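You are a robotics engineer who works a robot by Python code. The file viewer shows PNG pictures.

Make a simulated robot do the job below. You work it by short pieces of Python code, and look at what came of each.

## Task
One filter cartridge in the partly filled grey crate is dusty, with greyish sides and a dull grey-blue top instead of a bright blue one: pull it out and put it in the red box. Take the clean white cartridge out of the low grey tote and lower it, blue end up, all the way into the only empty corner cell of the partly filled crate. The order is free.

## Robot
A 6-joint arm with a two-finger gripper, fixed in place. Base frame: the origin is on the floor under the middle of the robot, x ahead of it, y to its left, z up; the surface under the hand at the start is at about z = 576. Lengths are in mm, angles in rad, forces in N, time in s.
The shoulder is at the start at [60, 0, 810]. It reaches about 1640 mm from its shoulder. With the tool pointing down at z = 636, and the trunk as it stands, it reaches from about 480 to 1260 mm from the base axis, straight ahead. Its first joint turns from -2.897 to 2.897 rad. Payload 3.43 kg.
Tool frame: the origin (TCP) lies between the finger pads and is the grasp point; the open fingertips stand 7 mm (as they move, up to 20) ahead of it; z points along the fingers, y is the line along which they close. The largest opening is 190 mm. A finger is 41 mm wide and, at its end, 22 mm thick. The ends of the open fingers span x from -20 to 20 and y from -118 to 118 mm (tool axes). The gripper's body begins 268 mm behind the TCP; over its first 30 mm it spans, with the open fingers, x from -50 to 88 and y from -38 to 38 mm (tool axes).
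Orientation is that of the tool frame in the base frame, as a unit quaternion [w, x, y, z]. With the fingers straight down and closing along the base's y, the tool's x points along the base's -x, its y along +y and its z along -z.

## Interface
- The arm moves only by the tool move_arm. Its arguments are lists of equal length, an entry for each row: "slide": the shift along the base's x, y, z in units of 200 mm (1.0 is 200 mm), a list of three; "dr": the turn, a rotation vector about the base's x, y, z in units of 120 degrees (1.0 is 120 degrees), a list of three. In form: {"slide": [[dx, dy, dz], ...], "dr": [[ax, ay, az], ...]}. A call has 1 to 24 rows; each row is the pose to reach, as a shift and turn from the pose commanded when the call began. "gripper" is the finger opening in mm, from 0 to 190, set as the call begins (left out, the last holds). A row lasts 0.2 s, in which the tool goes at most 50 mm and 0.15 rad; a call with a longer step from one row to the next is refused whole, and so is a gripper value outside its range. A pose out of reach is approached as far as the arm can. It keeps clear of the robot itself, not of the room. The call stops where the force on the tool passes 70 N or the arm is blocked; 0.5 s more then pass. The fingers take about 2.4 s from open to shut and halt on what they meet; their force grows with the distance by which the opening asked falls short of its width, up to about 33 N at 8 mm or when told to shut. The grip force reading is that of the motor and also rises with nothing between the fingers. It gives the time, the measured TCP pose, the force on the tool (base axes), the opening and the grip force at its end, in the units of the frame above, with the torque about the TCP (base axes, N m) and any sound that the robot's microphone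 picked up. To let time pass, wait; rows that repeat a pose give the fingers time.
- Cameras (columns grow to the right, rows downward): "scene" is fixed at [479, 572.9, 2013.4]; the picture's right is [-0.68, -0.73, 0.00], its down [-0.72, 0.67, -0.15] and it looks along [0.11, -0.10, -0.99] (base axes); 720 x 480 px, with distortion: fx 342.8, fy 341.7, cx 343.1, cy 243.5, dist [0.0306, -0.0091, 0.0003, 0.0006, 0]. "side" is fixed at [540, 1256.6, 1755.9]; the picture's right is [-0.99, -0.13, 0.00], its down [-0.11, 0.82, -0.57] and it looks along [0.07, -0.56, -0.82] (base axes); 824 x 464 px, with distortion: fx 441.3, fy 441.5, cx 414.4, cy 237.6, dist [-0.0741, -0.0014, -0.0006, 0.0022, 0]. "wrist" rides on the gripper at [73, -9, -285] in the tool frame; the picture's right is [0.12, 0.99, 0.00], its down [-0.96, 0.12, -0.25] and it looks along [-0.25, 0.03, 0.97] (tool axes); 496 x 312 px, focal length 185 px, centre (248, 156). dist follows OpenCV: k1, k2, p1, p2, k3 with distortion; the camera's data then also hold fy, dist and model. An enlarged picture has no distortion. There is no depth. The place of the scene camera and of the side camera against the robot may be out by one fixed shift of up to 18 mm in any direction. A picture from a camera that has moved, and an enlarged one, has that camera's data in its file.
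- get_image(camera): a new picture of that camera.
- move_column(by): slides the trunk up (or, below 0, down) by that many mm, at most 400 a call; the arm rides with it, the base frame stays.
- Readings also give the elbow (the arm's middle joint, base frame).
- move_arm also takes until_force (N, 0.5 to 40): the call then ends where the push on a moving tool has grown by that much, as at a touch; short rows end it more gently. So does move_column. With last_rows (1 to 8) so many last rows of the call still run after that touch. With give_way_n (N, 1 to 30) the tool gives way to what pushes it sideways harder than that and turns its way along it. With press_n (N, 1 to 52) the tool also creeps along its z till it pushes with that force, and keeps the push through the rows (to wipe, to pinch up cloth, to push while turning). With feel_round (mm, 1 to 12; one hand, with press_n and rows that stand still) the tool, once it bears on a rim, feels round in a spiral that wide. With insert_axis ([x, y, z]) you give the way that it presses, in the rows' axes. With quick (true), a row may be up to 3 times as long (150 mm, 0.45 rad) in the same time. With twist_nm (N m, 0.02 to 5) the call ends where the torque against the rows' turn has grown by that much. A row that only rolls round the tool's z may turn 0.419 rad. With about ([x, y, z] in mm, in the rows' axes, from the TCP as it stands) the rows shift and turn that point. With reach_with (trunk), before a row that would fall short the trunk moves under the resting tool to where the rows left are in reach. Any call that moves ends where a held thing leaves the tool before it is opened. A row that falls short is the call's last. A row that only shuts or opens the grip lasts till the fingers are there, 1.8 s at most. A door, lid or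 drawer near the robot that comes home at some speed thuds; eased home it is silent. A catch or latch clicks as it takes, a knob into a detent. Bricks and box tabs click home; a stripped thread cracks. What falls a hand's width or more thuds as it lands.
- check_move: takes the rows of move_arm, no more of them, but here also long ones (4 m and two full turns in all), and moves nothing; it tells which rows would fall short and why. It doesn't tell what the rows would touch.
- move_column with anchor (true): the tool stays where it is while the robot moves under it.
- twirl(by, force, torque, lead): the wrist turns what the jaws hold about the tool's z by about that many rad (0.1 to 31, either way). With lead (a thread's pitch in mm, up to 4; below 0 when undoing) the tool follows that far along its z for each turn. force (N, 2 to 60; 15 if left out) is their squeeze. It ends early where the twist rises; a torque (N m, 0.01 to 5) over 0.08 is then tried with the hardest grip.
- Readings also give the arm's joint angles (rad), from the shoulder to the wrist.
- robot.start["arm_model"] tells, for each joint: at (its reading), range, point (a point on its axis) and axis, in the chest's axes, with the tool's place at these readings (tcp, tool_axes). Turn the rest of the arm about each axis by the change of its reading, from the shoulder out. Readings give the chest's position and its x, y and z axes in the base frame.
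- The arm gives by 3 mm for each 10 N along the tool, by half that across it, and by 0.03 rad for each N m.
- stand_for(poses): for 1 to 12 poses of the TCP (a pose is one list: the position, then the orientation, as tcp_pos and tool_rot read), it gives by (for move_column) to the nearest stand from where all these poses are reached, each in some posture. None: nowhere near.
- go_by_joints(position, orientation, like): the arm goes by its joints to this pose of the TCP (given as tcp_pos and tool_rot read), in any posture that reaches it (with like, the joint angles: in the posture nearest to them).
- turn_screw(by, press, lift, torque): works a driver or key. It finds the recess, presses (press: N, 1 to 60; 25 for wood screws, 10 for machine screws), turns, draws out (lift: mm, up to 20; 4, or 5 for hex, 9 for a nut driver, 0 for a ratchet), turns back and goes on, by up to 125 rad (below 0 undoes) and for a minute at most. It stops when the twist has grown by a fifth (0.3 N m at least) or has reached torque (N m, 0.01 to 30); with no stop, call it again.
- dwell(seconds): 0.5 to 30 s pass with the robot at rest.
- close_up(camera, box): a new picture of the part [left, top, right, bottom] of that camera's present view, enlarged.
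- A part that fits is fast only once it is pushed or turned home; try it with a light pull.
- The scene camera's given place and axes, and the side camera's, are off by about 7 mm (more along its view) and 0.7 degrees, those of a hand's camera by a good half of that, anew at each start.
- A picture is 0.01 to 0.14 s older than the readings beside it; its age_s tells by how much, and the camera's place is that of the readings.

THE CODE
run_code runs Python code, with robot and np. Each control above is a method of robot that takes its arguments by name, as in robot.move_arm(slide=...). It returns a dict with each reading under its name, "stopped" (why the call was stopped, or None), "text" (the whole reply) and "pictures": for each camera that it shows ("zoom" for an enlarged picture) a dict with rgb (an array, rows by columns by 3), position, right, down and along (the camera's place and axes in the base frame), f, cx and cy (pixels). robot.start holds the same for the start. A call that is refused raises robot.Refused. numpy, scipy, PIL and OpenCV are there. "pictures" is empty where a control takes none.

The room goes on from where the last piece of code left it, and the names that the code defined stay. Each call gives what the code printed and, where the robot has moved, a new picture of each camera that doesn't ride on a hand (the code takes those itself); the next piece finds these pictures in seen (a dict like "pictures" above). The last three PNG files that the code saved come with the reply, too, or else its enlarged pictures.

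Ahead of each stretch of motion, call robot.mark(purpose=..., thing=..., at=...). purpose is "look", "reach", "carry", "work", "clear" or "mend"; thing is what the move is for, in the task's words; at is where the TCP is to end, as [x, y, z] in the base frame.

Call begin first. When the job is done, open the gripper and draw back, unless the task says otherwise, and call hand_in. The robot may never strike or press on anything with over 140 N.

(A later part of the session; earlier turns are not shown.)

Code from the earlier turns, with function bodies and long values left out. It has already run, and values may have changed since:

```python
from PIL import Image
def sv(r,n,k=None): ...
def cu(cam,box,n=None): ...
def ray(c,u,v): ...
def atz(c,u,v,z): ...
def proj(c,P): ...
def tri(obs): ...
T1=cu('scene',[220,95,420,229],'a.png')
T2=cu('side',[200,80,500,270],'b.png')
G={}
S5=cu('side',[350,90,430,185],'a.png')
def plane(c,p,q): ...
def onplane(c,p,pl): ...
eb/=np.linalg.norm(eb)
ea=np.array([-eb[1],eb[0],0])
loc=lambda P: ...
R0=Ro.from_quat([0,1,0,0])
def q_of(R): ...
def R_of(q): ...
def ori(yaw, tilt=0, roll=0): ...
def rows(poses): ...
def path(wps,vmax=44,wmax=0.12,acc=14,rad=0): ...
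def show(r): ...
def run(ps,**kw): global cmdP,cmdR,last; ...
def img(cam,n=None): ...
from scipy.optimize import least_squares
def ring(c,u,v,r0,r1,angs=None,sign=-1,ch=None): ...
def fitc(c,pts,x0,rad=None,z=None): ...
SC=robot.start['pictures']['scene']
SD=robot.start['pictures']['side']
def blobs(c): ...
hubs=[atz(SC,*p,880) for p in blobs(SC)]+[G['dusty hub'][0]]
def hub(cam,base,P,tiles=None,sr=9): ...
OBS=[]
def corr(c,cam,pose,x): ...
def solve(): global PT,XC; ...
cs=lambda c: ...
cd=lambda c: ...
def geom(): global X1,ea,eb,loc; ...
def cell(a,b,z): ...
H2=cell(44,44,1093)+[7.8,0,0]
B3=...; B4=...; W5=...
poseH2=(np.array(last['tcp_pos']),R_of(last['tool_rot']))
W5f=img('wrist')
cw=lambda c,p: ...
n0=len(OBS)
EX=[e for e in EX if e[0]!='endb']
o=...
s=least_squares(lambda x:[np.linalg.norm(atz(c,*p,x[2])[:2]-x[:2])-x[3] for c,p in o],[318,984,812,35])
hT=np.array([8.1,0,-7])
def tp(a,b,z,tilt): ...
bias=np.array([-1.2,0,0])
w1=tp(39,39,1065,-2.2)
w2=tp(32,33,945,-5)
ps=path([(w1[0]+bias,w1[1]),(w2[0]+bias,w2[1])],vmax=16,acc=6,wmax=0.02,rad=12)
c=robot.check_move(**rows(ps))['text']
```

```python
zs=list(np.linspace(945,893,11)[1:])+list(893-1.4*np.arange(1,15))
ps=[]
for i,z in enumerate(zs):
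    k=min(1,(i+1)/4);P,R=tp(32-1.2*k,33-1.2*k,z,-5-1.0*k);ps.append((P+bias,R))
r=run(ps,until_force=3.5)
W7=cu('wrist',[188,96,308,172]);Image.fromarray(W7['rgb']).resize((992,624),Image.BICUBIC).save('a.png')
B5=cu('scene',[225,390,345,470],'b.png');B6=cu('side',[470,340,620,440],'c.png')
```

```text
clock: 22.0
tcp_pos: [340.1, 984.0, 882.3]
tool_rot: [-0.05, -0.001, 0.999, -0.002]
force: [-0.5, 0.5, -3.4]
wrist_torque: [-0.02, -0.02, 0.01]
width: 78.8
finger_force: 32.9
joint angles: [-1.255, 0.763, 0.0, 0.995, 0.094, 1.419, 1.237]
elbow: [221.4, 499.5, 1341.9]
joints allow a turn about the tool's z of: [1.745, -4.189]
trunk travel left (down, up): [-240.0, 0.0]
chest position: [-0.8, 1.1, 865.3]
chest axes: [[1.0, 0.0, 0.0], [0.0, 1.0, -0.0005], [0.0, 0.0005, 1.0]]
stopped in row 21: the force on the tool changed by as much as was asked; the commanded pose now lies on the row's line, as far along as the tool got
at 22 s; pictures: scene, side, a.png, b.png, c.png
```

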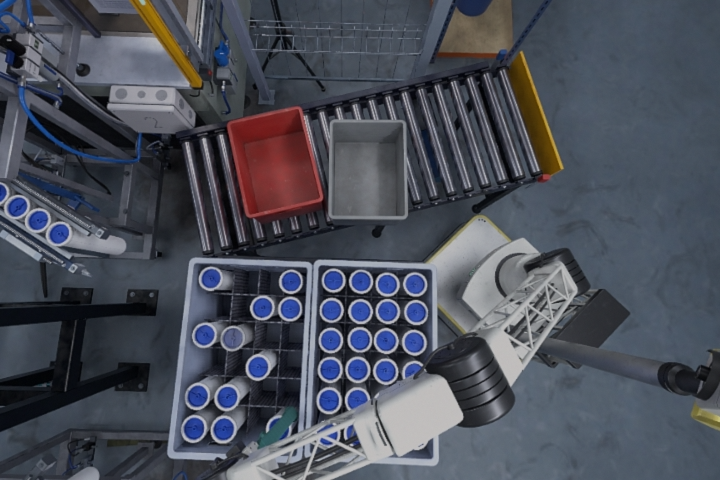

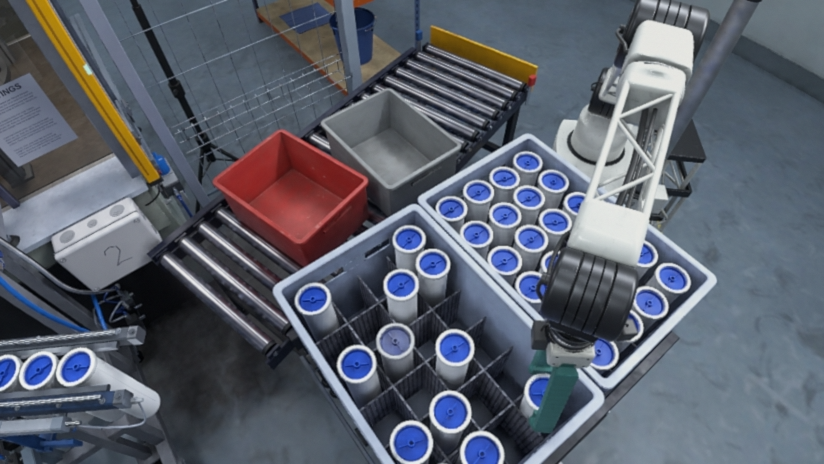

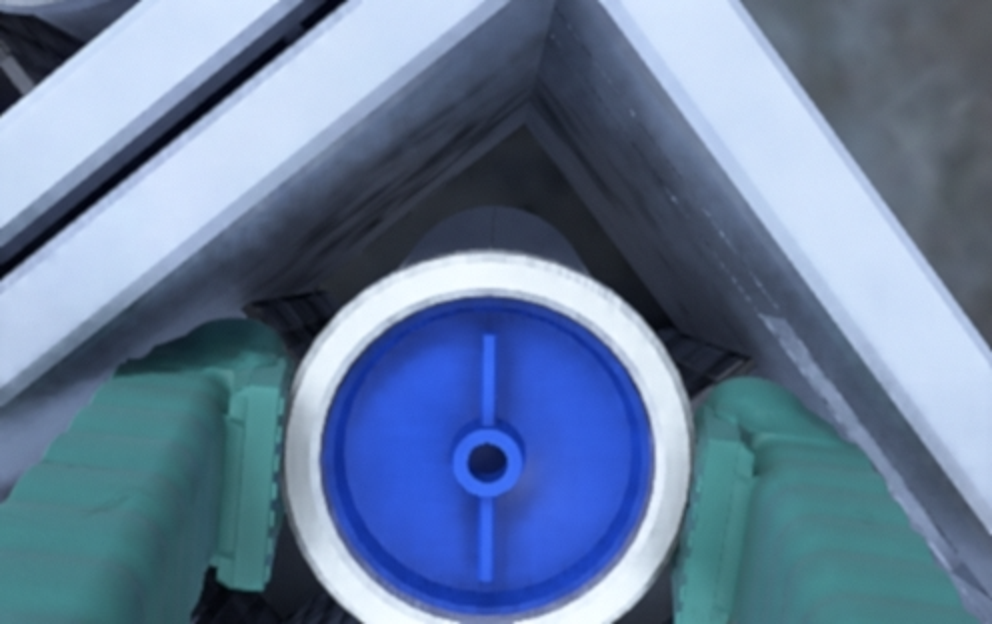

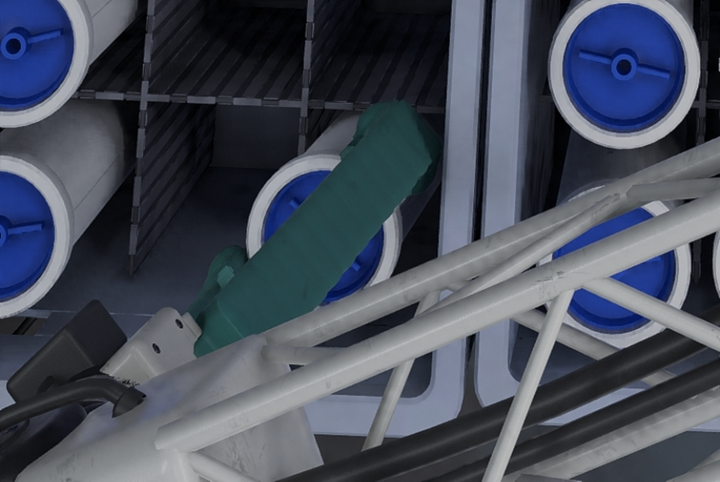

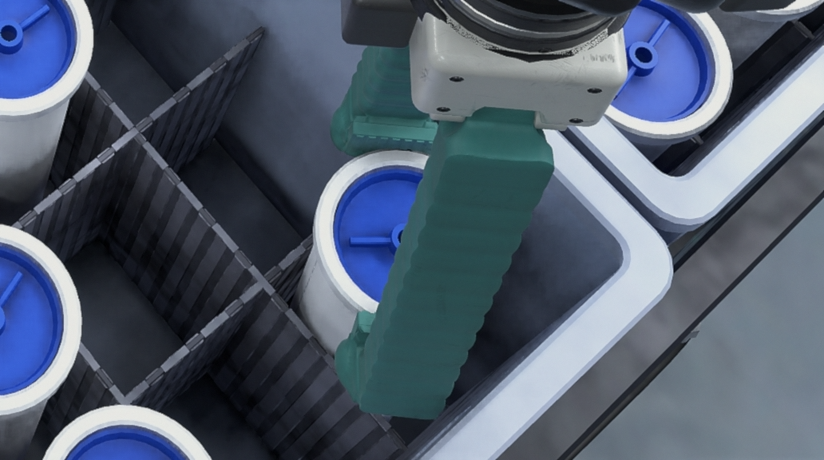

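```python
cmdP=np.array([ps[-1][0][0],ps[-1][0][1],882.3]);cmdR=ps[-1][1]
robot.mark(purpose='clear',thing='clean white cartridge',at=[340,984,965])
r=run([(cmdP,cmdR)]*3,gripper=84.5)
W8=cu('wrist',[188,96,308,172]);Image.fromarray(W8['rgb']).resize((992,624),Image.BICUBIC).save('a.png')
if r['width']>82 and r['finger_force']<5:
    r=run(path([(cmdP+[1,0,83],cmdR)],vmax=18,acc=6))
    W9=cu('wrist',[188,96,308,172]);Image.fromarray(W9['rgb']).resize((992,624),Image.BICUBIC).save('b.png')
    B6=cu('side',[470,340,620,440],'c.png')
```

```text
clock: 22.9
tcp_pos: [340.1, 984.0, 882.2]
tool_rot: [-0.053, -0.001, 0.999, 0.002]
force: [0.0, -0.3, 0.2]
mean force: [-0.07, 0.3, -0.63]
wrist_torque: [-0.01, 0.02, 0.0]
width: 84.5
finger_force: 0.0
joint angles: [-1.251, 0.761, 0.0, 1.0, 0.103, 1.414, 1.232]
elbow: [220.9, 498.7, 1345.5]
joints allow a turn about the tool's z of: [1.745, -4.189]
trunk travel left (down, up): [-240.0, 0.0]
chest position: [-0.8, 1.1, 865.3]
chest axes: [[1.0, 0.0, 0.0], [0.0, 1.0, -0.0005], [0.0, 0.0005, 1.0]]
clock: 25.2
tcp_pos: [341.3, 983.8, 964.4]
tool_rot: [-0.052, -0.001, 0.999, 0.002]
force: [-0.4, -0.2, -0.1]
wrist_torque: [-0.01, -0.02, -0.01]
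width: 84.5
finger_force: 0.0
joint angles: [-1.253, 0.756, 0.0, 0.848, 0.101, 1.567, 1.25]
elbow: [227.4, 495.3, 1343.9]
joints allow a turn about the tool's z of: [1.745, -4.189]
trunk travel left (down, up): [-240.0, 0.0]
chest position: [-0.8, 1.1, 865.3]
chest axes: [[1.0, 0.0, 0.0], [0.0, 1.0, -0.0005], [0.0, 0.0005, 1.0]]
at 25 s; pictures: scene, side, a.png, b.png, c.png
```

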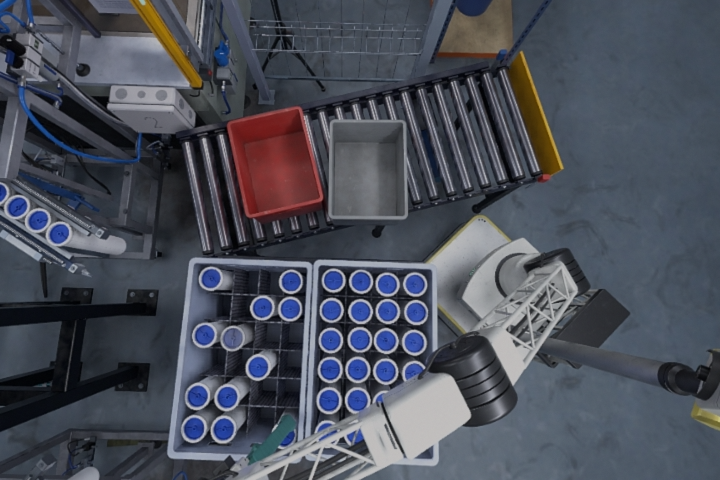

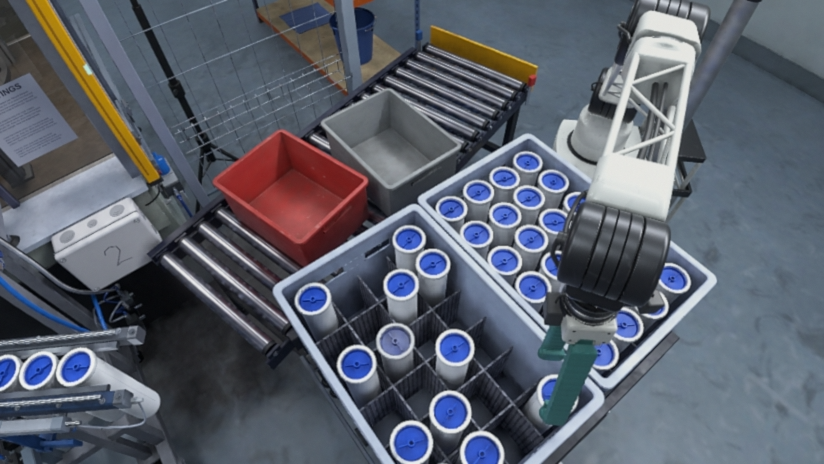

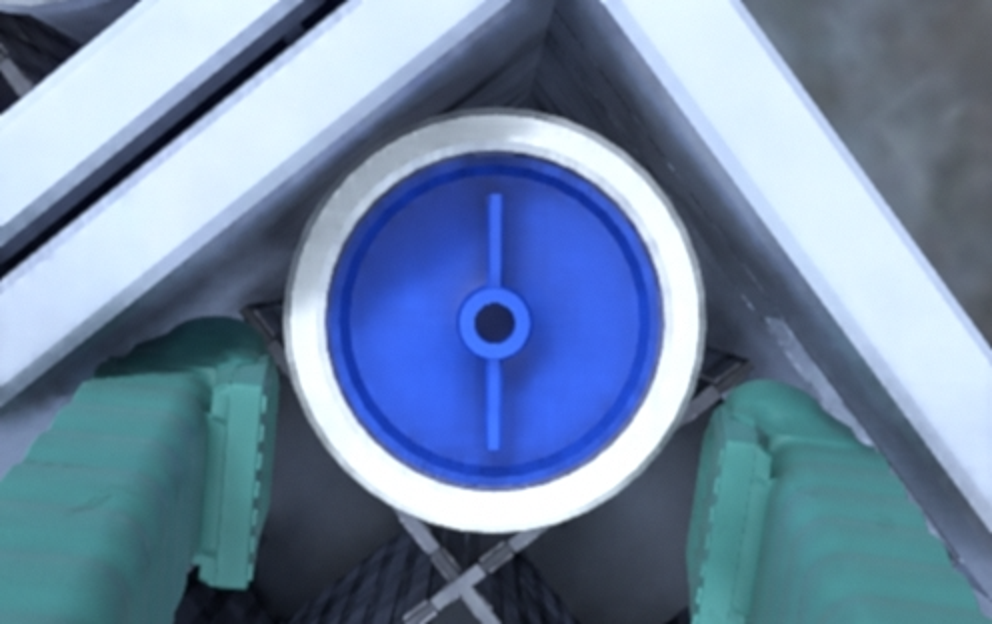

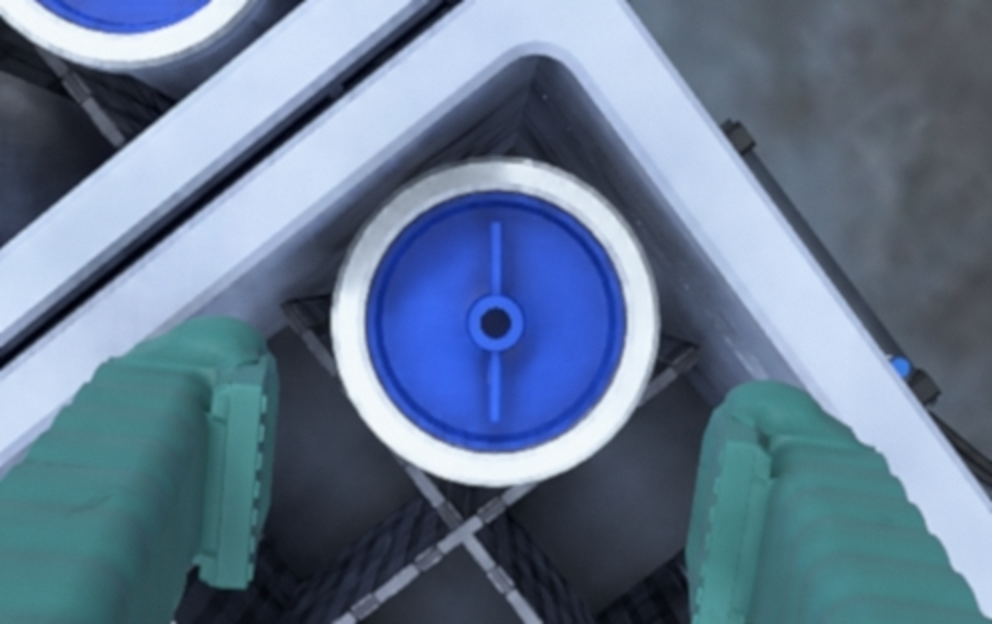

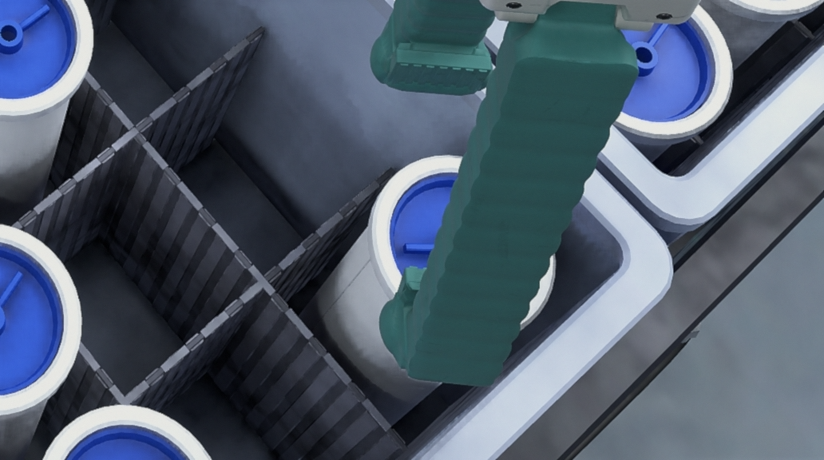

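```python
D=np.array([638,912.3,881.])
for t in (18,20,22,25):
    print(t,robot.check_move(**rows([(D,ori(44.5,t)),(D+[0,0,200],ori(44.5,t)),(D+[0,0,355],ori(44.5,t))]))['text'][:110])
RD=ori(44.5,24)
c=robot.check_move(**rows([(D,RD),(D+[0,0,370],RD)]))['text'];print(c)
if c.startswith('every'):
    robot.mark(purpose='reach',thing='dusty cartridge',at=D.tolist())
    HD=D-RD.apply([0,0,62])
    ps=path([(D-RD.apply([0,0,100])+[-25,10,0],RD),(HD,RD)],rad=40,wmax=0.13);print(len(ps))
    r=run(ps,gripper=106)
    W10=cu('wrist',[188,112,308,188]);Image.fromarray(W10['rgb']).resize((992,624),Image.BICUBIC).save('a.png')
    B7=cu('scene',[180,300,320,460],'b.png');B8=cu('side',[320,270,480,390],'c.png')
```

```text
18 every row is in reach
20 every row is in reach
22 every row is in reach
25 every row is in reach
every row is in reach
12
clock: 28.2
tcp_pos: [621.1, 893.5, 937.0]
tool_rot: [0.193, -0.371, 0.905, 0.076]
force: [0.0, 0.6, 0.6]
wrist_torque: [-0.01, -0.02, 0.01]
width: 106.3
finger_force: 0.1
joint angles: [-1.056, 0.525, 0.0, 1.407, -0.161, 0.813, 0.367]
elbow: [256.2, 344.4, 1455.9]
joints allow a turn about the tool's z of: [2.618, -3.316]
trunk travel left (down, up): [-240.0, 0.0]
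chest position: [-0.7, 1.1, 865.3]
chest axes: [[1.0, 0.0, -0.0001], [0.0, 1.0, -0.0005], [0.0001, 0.0005, 1.0]]
at 28 s; pictures: scene, side, a.png, b.png, c.png
```

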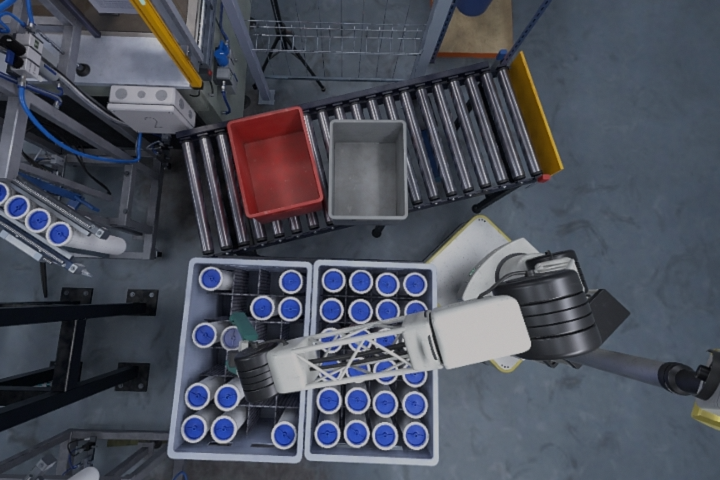

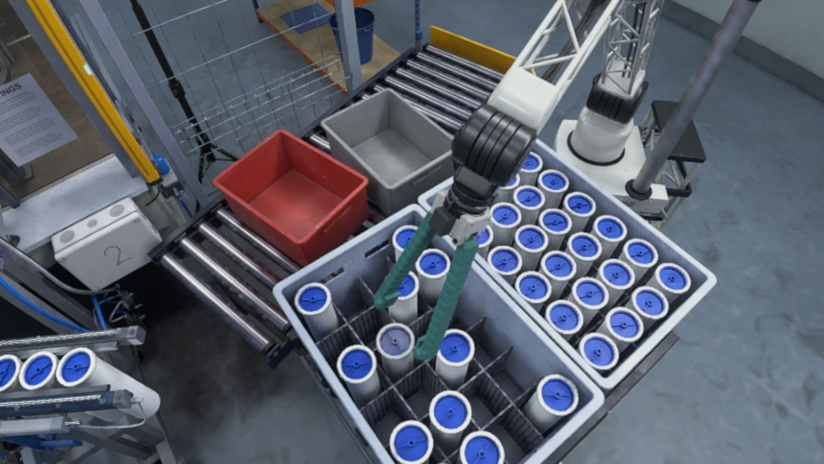

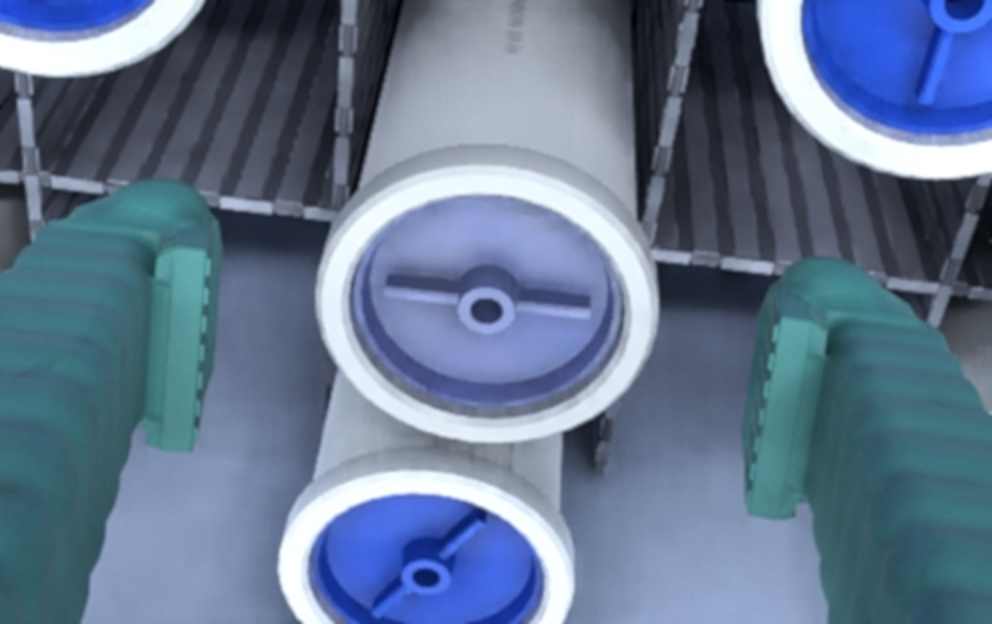

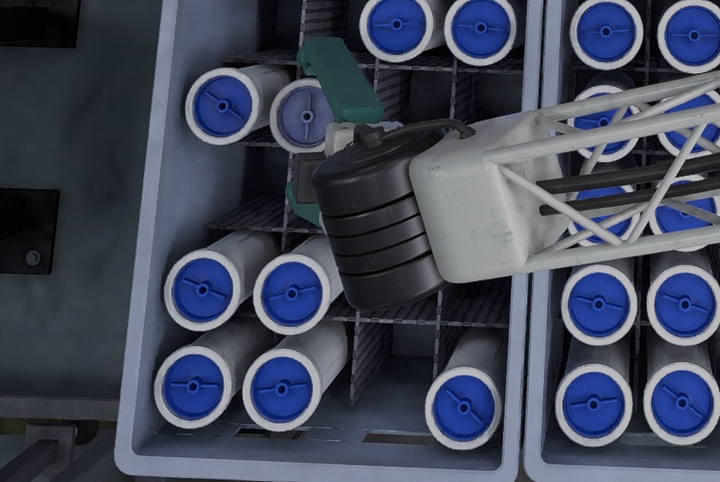

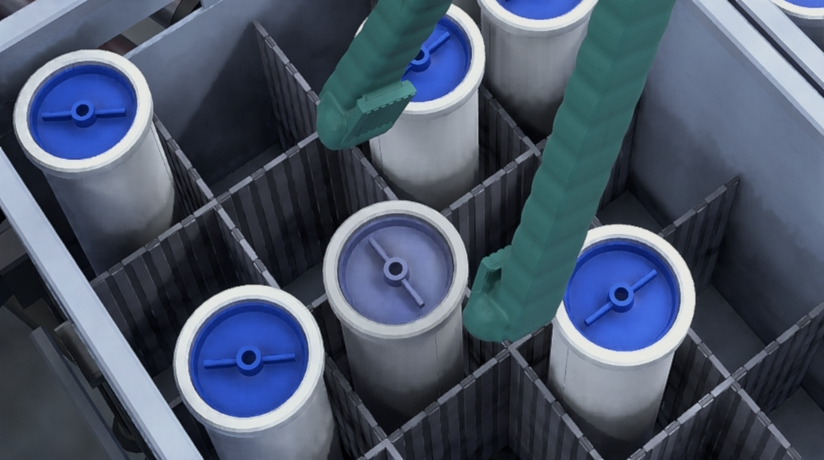

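```python
poseD=(np.array(last['tcp_pos']),R_of(last['tool_rot']))
print('dusty',tri([(cw(W10,poseD),243,155),(cs(B7),307,116.5),(cd(B8),396,268)]))
print('clean',tri([(cs(B7),464.5,406),(cw(W9,(np.array([341.3,983.8,964.4]),R_of([-0.052,-0.001,0.999,0.002]))),247.5,161.5)]))
rc=[tri([(cs(T1),*a),(cd(T2),*b)])[0] for a,b in [((30,97),(88,247)),((291,42),(250,126)),((369,378),(461,245)),((99,439),(301,397))]]
print(rc,np.mean(rc,0));print('red floor',tri([(cs(T1),299,129),(cd(T2),280,218)]));print('tote floor',tri([(cs(T1),414,171),(cd(S5),229,286)]))
```

```text
dusty (array([637.618, 911.668, 890.473]), [1.7968723170245207, 1.8480386458102904, 0.45921202919016946])
clean (array([308.917, 984.528, 888.374]), [1.0844680463788392, 1.0844680463787386])
[array([1294.023,  427.635,  761.939]), array([1154.097,  174.096,  755.628]), array([808.622, 373.473, 770.848]), array([952.136, 623.418, 766.147])] [1052.219  399.655  763.641]
red floor (array([1144.564,  195.753,  592.361]), [1.485734725631432, 1.4857347256309719])
tote floor (array([942.121, 162.118, 692.278]), [26.23783139211411, 26.237831392114156])
at 28 s; pictures: none, as the robot has not moved
```

```python
D=np.array([637.2,912,880.])
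robot.mark(purpose='reach',thing='dusty cartridge',at=D.tolist())
r=run(path([(D,RD)],vmax=25,acc=10))
r=run([(cmdP,cmdR)],gripper=66)
W11=cu('wrist',[168,96,328,196]);Image.fromarray(W11['rgb']).resize((992,624),Image.BICUBIC).save('a.png')
B8=cu('side',[320,270,480,390],'c.png')
RB=ori(24,24)
ps=path([(D+[0,0,355],RD),([850,690,1240],ori(34,24)),([1020,450,1150],RB),([1052,400,1090],RB)],rad=45,vmax=48,acc=16)
print(len(ps),robot.check_move(**rows(ps[-24:]))['text'])
```

```text
clock: 29.6
tcp_pos: [639.0, 911.7, 879.8]
tool_rot: [0.192, -0.37, 0.906, 0.075]
force: [0.4, 0.2, -0.2]
wrist_torque: [0.01, 0.01, 0.02]
width: 106.3
finger_force: 0.1
joint angles: [-1.049, 0.586, 0.0, 1.412, -0.169, 0.747, 0.374]
elbow: [274.3, 373.6, 1427.3]
joints allow a turn about the tool's z of: [2.618, -3.316]
trunk travel left (down, up): [-240.0, 0.0]
chest position: [-0.7, 1.1, 865.3]
chest axes: [[1.0, 0.0, -0.0001], [0.0, 1.0, -0.0005], [0.0001, 0.0005, 1.0]]
clock: 30.7
tcp_pos: [639.2, 911.1, 878.9]
tool_rot: [0.194, -0.371, 0.905, 0.076]
force: [0.1, 0.5, 1.1]
mean force: [0.25, 0.08, 0.06]
wrist_torque: [-0.01, -0.03, -0.02]
width: 79.3
finger_force: 33.1
joint angles: [-1.049, 0.585, 0.0, 1.414, -0.169, 0.745, 0.374]
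elbow: [275.1, 372.3, 1429.2]
joints allow a turn about the tool's z of: [2.618, -3.316]
trunk travel left (down, up): [-240.0, 0.0]
chest position: [-0.8, 1.0, 865.3]
chest axes: [[1.0, 0.0, 0.0], [0.0, 1.0, -0.0004], [0.0, 0.0004, 1.0]]
25 every row is in reach
at 31 s; pictures: scene, side, a.png, c.png
```

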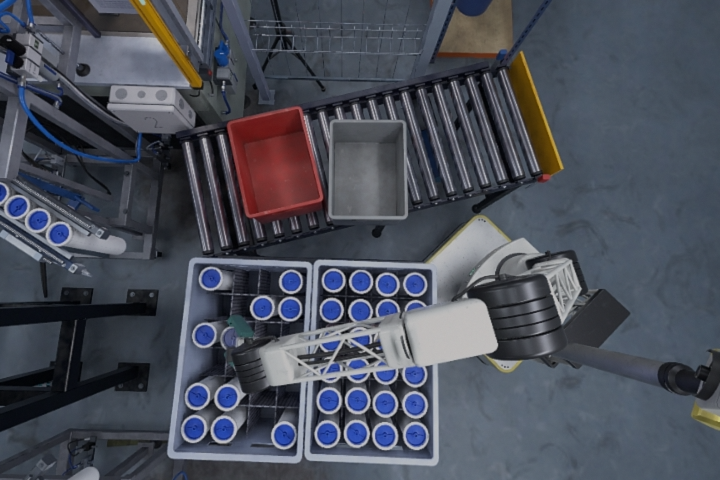

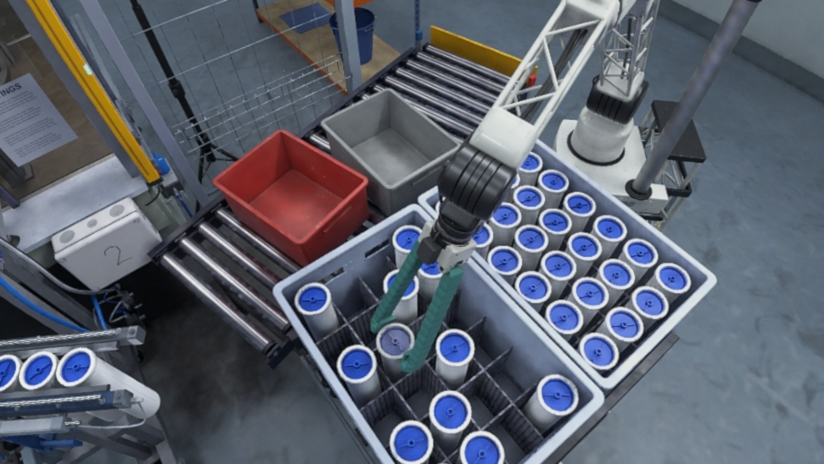

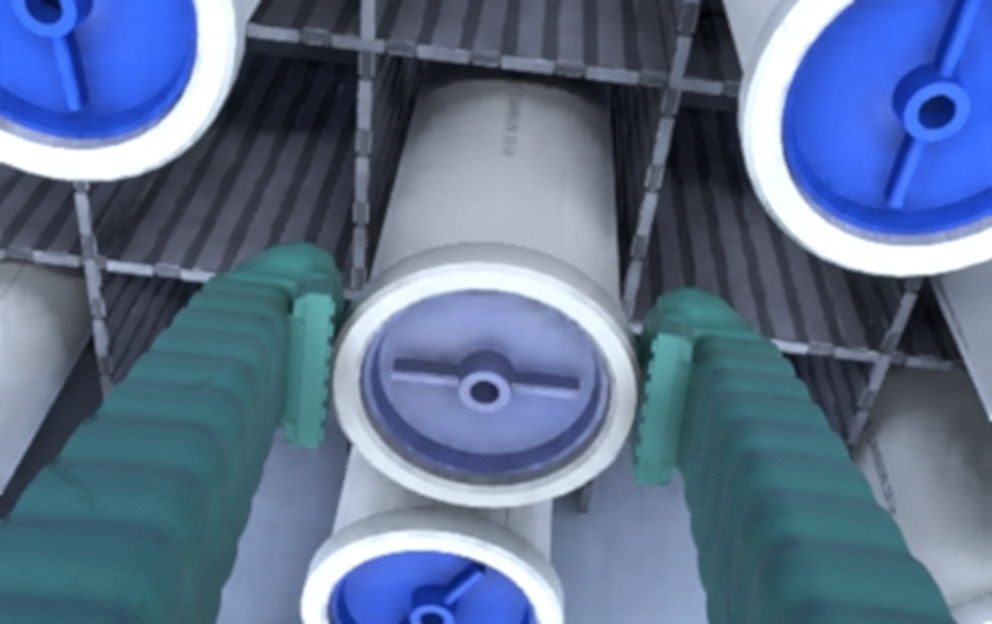

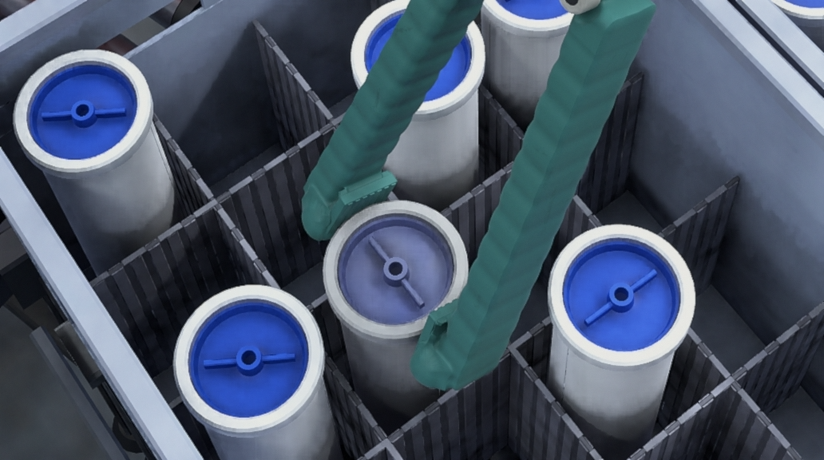

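```python
robot.mark(purpose='work',thing='pull the dusty cartridge out of the crate',at=(D+[0,0,352]).tolist())
r=run(path([(D+[0,0,352],RD)],vmax=34,acc=9))
if r['stopped'] is None and r['force'][2]<-1.5 and 75<r['width']<82:
    robot.mark(purpose='carry',thing='dusty cartridge into the red box',at=[1052,400,865])
    ps=path([([850,650,1234],ori(34,24)),([1052,400,1110],RB),([1052,400,888],RB)],rad=80,vmax=46,acc=13)
    c=robot.check_move(**rows(ps))['text'];print(len(ps),c)
    if c.startswith('every'): r=run(ps)
W12=cu('wrist',[148,60,348,196]);Image.fromarray(W12['rgb']).resize((992,624),Image.BICUBIC).save('a.png')
B9=cu('scene',[205,95,355,229],'b.png');B10=cu('side',[200,100,380,270],'c.png')
```

```text
clock: 34.1
tcp_pos: [638.6, 911.9, 1231.7]
tool_rot: [0.192, -0.371, 0.905, 0.076]
force: [-1.0, -0.3, -2.8]
wrist_torque: [-0.03, 0.02, -0.01]
width: 79.3
finger_force: 32.8
joint angles: [-1.049, 0.599, 0.0, 0.691, -0.115, 1.45, 0.264]
elbow: [275.7, 379.1, 1422.3]
joints allow a turn about the tool's z of: [2.618, -3.142]
trunk travel left (down, up): [-240.0, 0.0]
chest position: [-0.7, 1.1, 865.3]
chest axes: [[1.0, 0.0, -0.0001], [0.0, 1.0, -0.0005], [0.0001, 0.0005, 1.0]]
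23 every row is in reach
clock: 39.2
tcp_pos: [1054.2, 398.1, 888.8]
tool_rot: [0.204, -0.204, 0.957, 0.043]
force: [0.4, -0.1, -2.0]
wrist_torque: [0.01, 0.01, 0.0]
width: 79.3
finger_force: 32.4
joint angles: [-0.374, 0.56, 0.0, 1.445, 0.03, 0.717, -0.065]
elbow: [445.7, 150.9, 1439.7]
joints allow a turn about the tool's z of: [2.967, -2.967]
trunk travel left (down, up): [-240.0, 0.0]
chest position: [-0.6, 0.9, 865.3]
chest axes: [[1.0, 0.0, -0.0002], [0.0, 1.0, -0.0002], [0.0002, 0.0002, 1.0]]
at 39 s; pictures: scene, side, a.png, b.png, c.png
```

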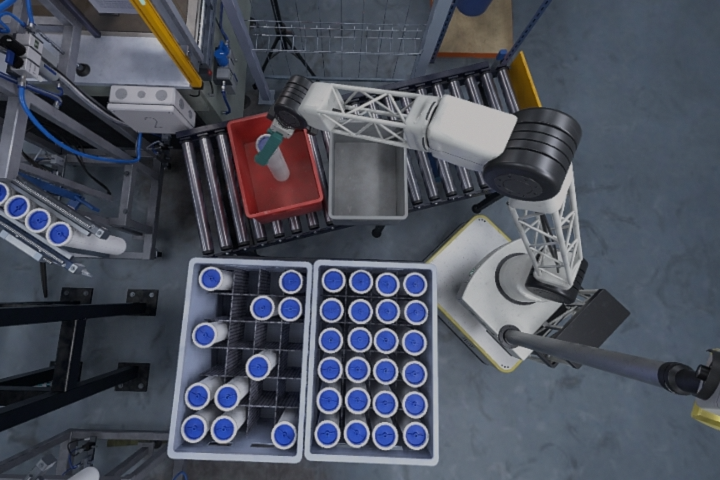

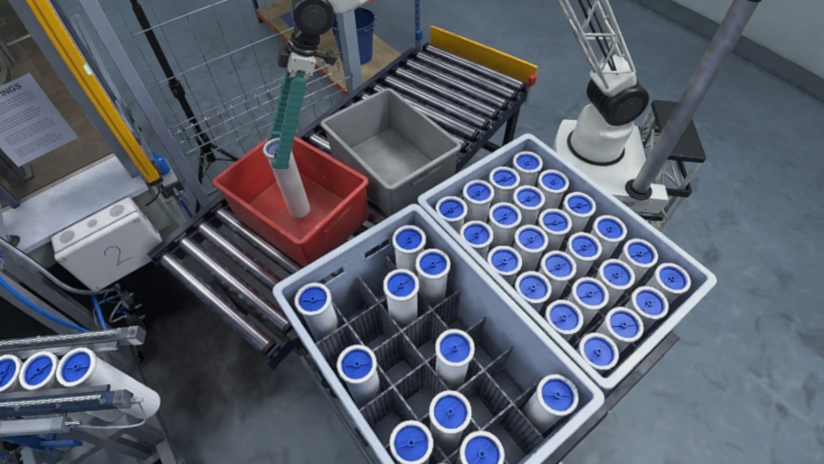

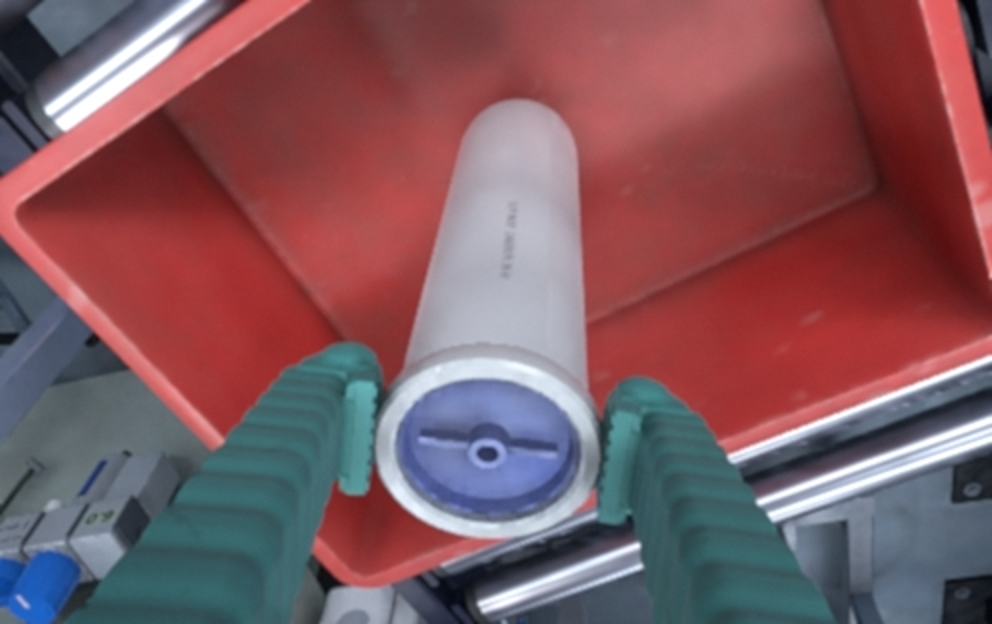

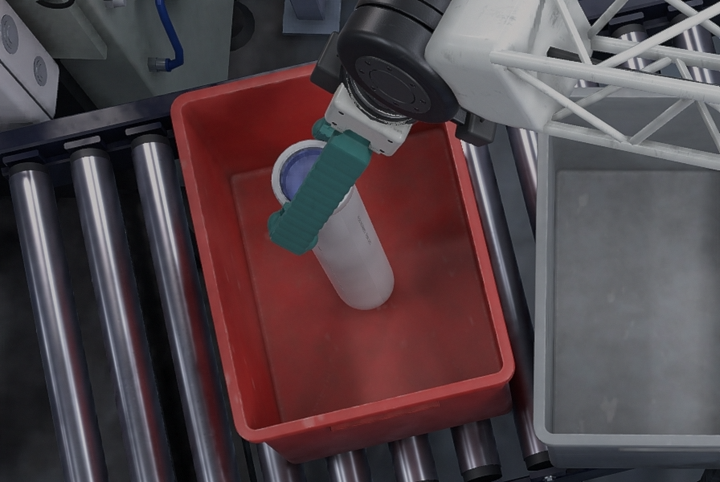

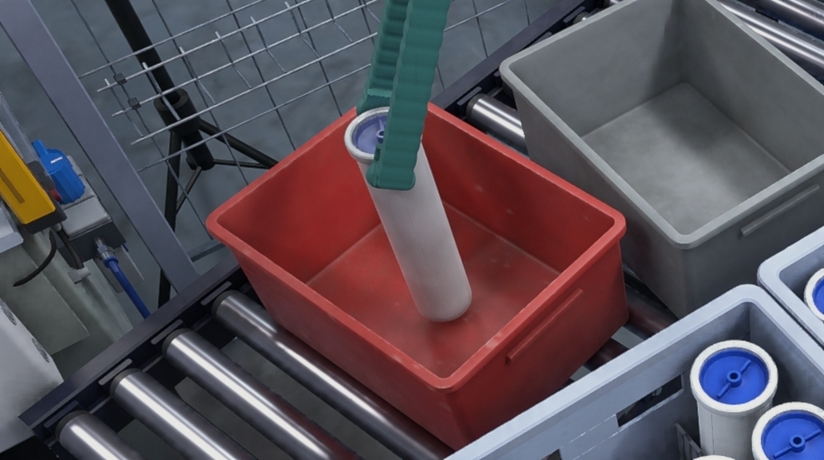

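```python
print('foot',tri([(cs(B9),364,281),(cd(B10),443,298)]))
zs=[884,879.5,875,872]+list(872-1.5*np.arange(1,13))
ps=[(np.array([1052,400,z]),RB) for z in zs]
r=run(ps,until_force=4)
cmdP=np.array([1052,400,r['tcp_pos'][2]]);cmdR=RB
B10=cu('side',[200,100,380,270],'c.png')
```

```text
foot (array([1051.219,  400.494,  622.851]), [0.20004244974852814, 0.20004244974815455])
clock: 41.9
tcp_pos: [1053.3, 399.2, 865.3]
tool_rot: [0.204, -0.204, 0.957, 0.043]
force: [0.0, -0.5, -1.8]
wrist_torque: [-0.02, -0.02, 0.01]
width: 79.3
finger_force: 32.7
joint angles: [-0.375, 0.571, 0.0, 1.47, 0.03, 0.681, -0.065]
elbow: [454.5, 156.7, 1433.7]
joints allow a turn about the tool's z of: [2.967, -2.967]
trunk travel left (down, up): [-240.0, 0.0]
chest position: [-0.7, 0.9, 865.3]
chest axes: [[1.0, 0.0, -0.0002], [0.0, 1.0, -0.0002], [0.0002, 0.0002, 1.0]]
stopped in row 11: the force on the tool changed by as much as was asked; the commanded pose now lies on the row's line, as far along as the tool got
at 42 s; pictures: scene, side, c.png
```

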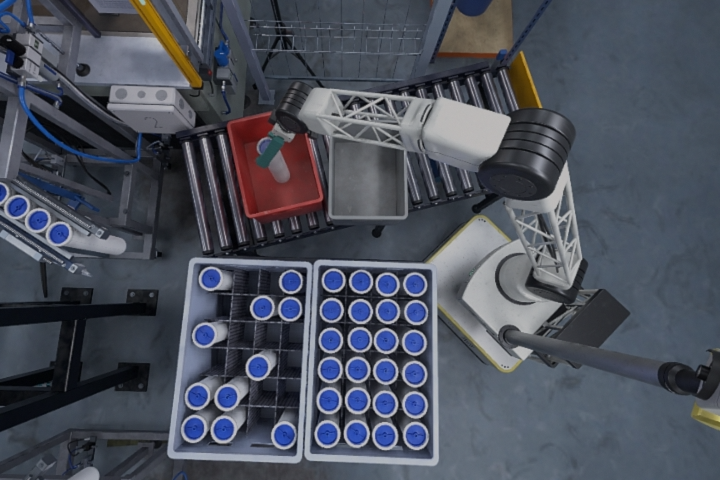

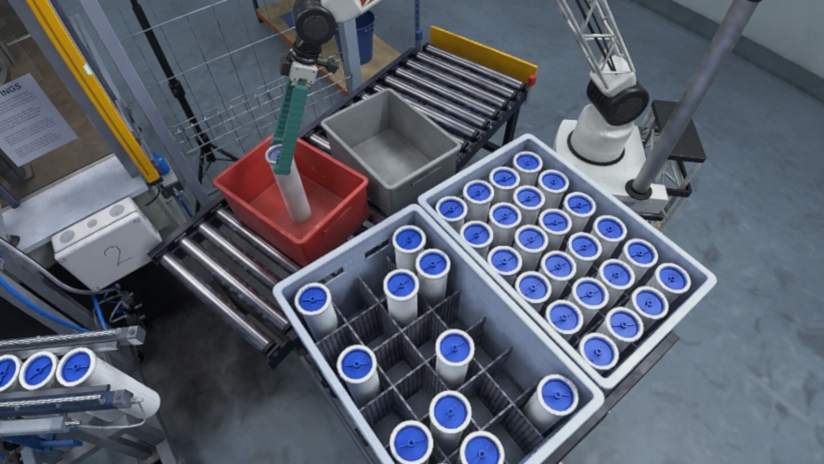

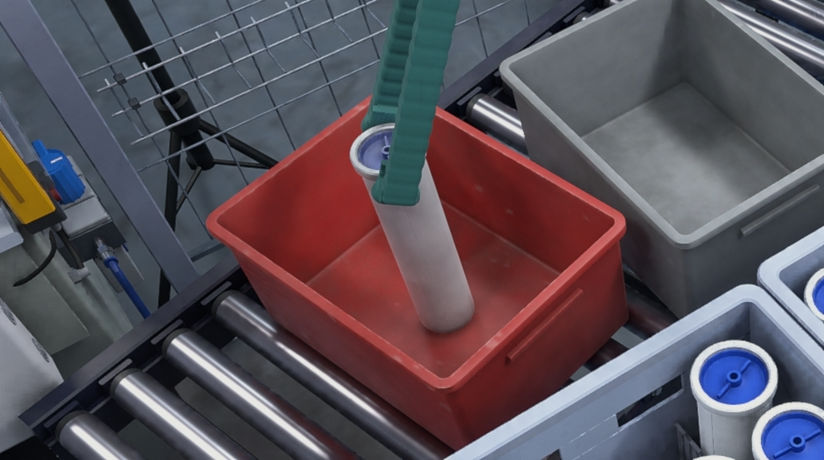

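```python
E=cmdP-RB.apply([0,0,200])
robot.mark(purpose='clear',thing='dusty cartridge',at=E.tolist())
r=run([(cmdP,cmdR)],gripper=108)
r=run(path([(E,RB)],vmax=40,acc=12),gripper=150)
C1=cu('scene',[160,245,445,475],'a.png');C2=cu('side',[190,80,730,464],'b.png')
Q=np.array([309,984.5,890])-[17,-11,8]
o1=hub('scene',SC,Q,sr=15);o2=hub('side',SD,Q,sr=15)
print('clean hub',tri([(cs(o1[0]),*o1[1:]),(cd(o2[0]),*o2[1:])]))
d=[]
for i,cam,_,c,u,v in OBS:
    if cam=='scene' and i!=34:
        o=hub('scene',SC,hubs[i])
        if o:d.append(np.linalg.norm(atz(c,u,v,880)-atz(*o,880)))
print('others moved (mm)',len(d),np.max(d))
for k in('n15','n14','f05'):
    o1=hub('scene',SC,G[k][0]);o2=hub('side',SD,G[k][0])
    if o1 and o2:print(k,tri([(cs(o1[0]),*o1[1:]),(cd(o2[0]),*o2[1:])])[0])
```

```text
clock: 43.5
tcp_pos: [1053.8, 399.9, 863.9]
tool_rot: [0.204, -0.204, 0.957, 0.043]
force: [0.4, 0.7, 0.6]
mean force: [-0.09, -0.07, -0.35]
wrist_torque: [0.04, 0.01, -0.01]
width: 107.7
finger_force: 0.0
joint angles: [-0.377, 0.572, 0.0, 1.47, 0.028, 0.679, -0.063]
elbow: [454.5, 156.7, 1433.7]
joints allow a turn about the tool's z of: [2.967, -2.967]
trunk travel left (down, up): [-240.0, 0.0]
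chest position: [-0.7, 0.9, 865.3]
chest axes: [[1.0, 0.0, -0.0001], [0.0, 1.0, -0.0002], [0.0001, 0.0002, 1.0]]
clock: 45.6
tcp_pos: [979.3, 366.1, 1047.2]
tool_rot: [0.205, -0.204, 0.956, 0.044]
force: [-0.1, 0.2, 0.4]
wrist_torque: [0.0, 0.03, 0.02]
width: 149.5
finger_force: 0.0
joint angles: [-0.37, 0.386, 0.0, 1.426, 0.026, 0.908, -0.061]
elbow: [349.6, 114.5, 1503.6]
joints allow a turn about the tool's z of: [2.967, -2.967]
trunk travel left (down, up): [-240.0, 0.0]
chest position: [-0.7, 0.9, 865.3]
chest axes: [[1.0, 0.0, -0.0002], [0.0, 1.0, -0.0002], [0.0002, 0.0002, 1.0]]
clean hub (array([308.162, 983.35 , 893.746]), [0.10799470705835666, 0.10799470705833161])
others moved (mm) 30 0.2640434972908555
n15 [ 448.776 1107.694  893.247]
n14 [ 512.386 1039.967  893.213]
f05 [219.925 884.814 894.07 ]
at 46 s; pictures: scene, side, a.png, b.png
```

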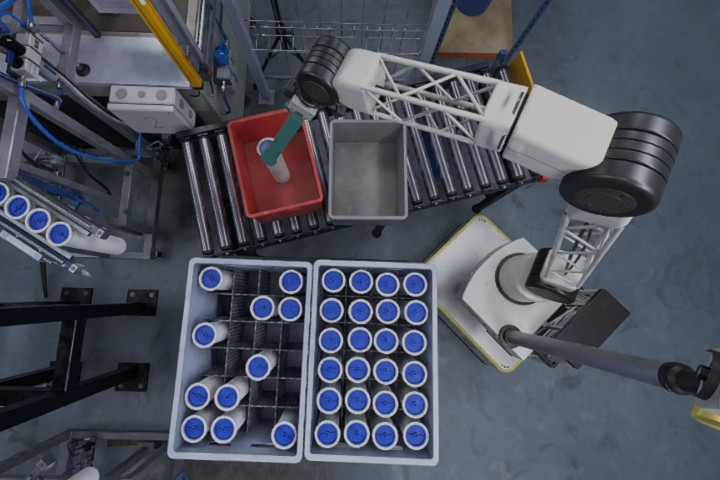

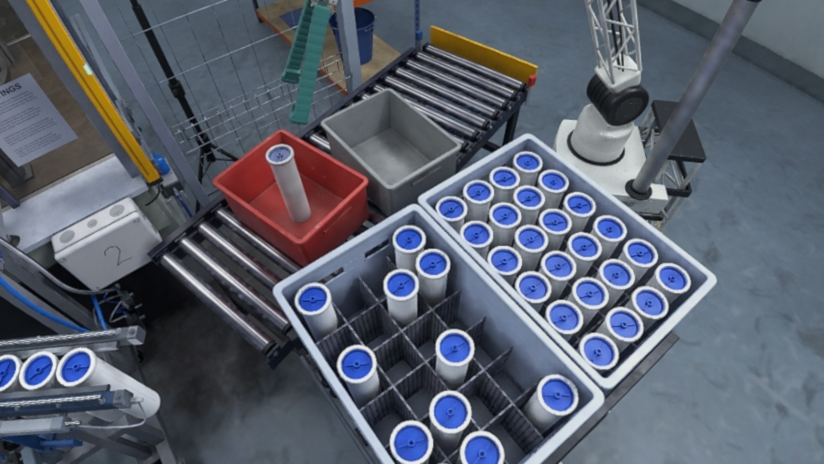

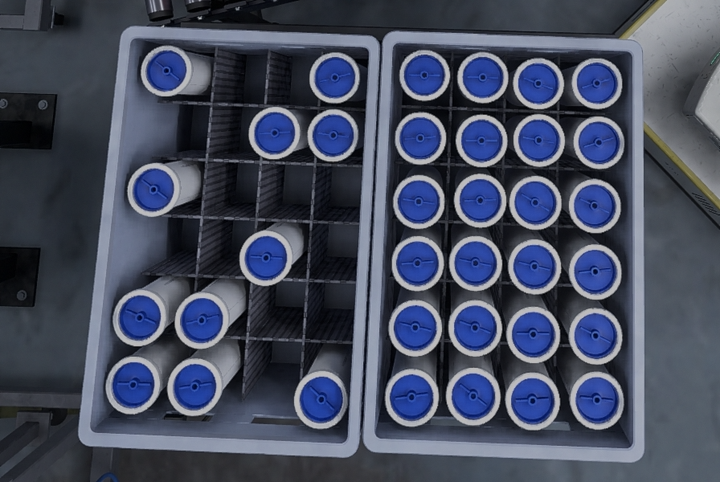

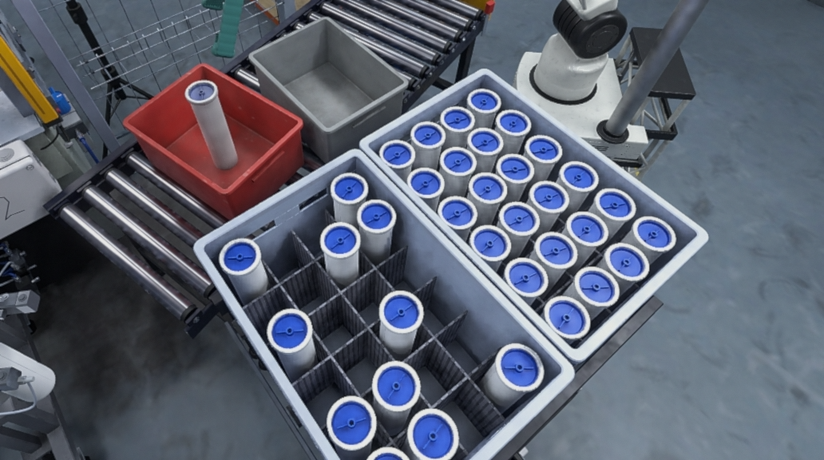

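Request:
hand_in()

```text
Handed in.
```

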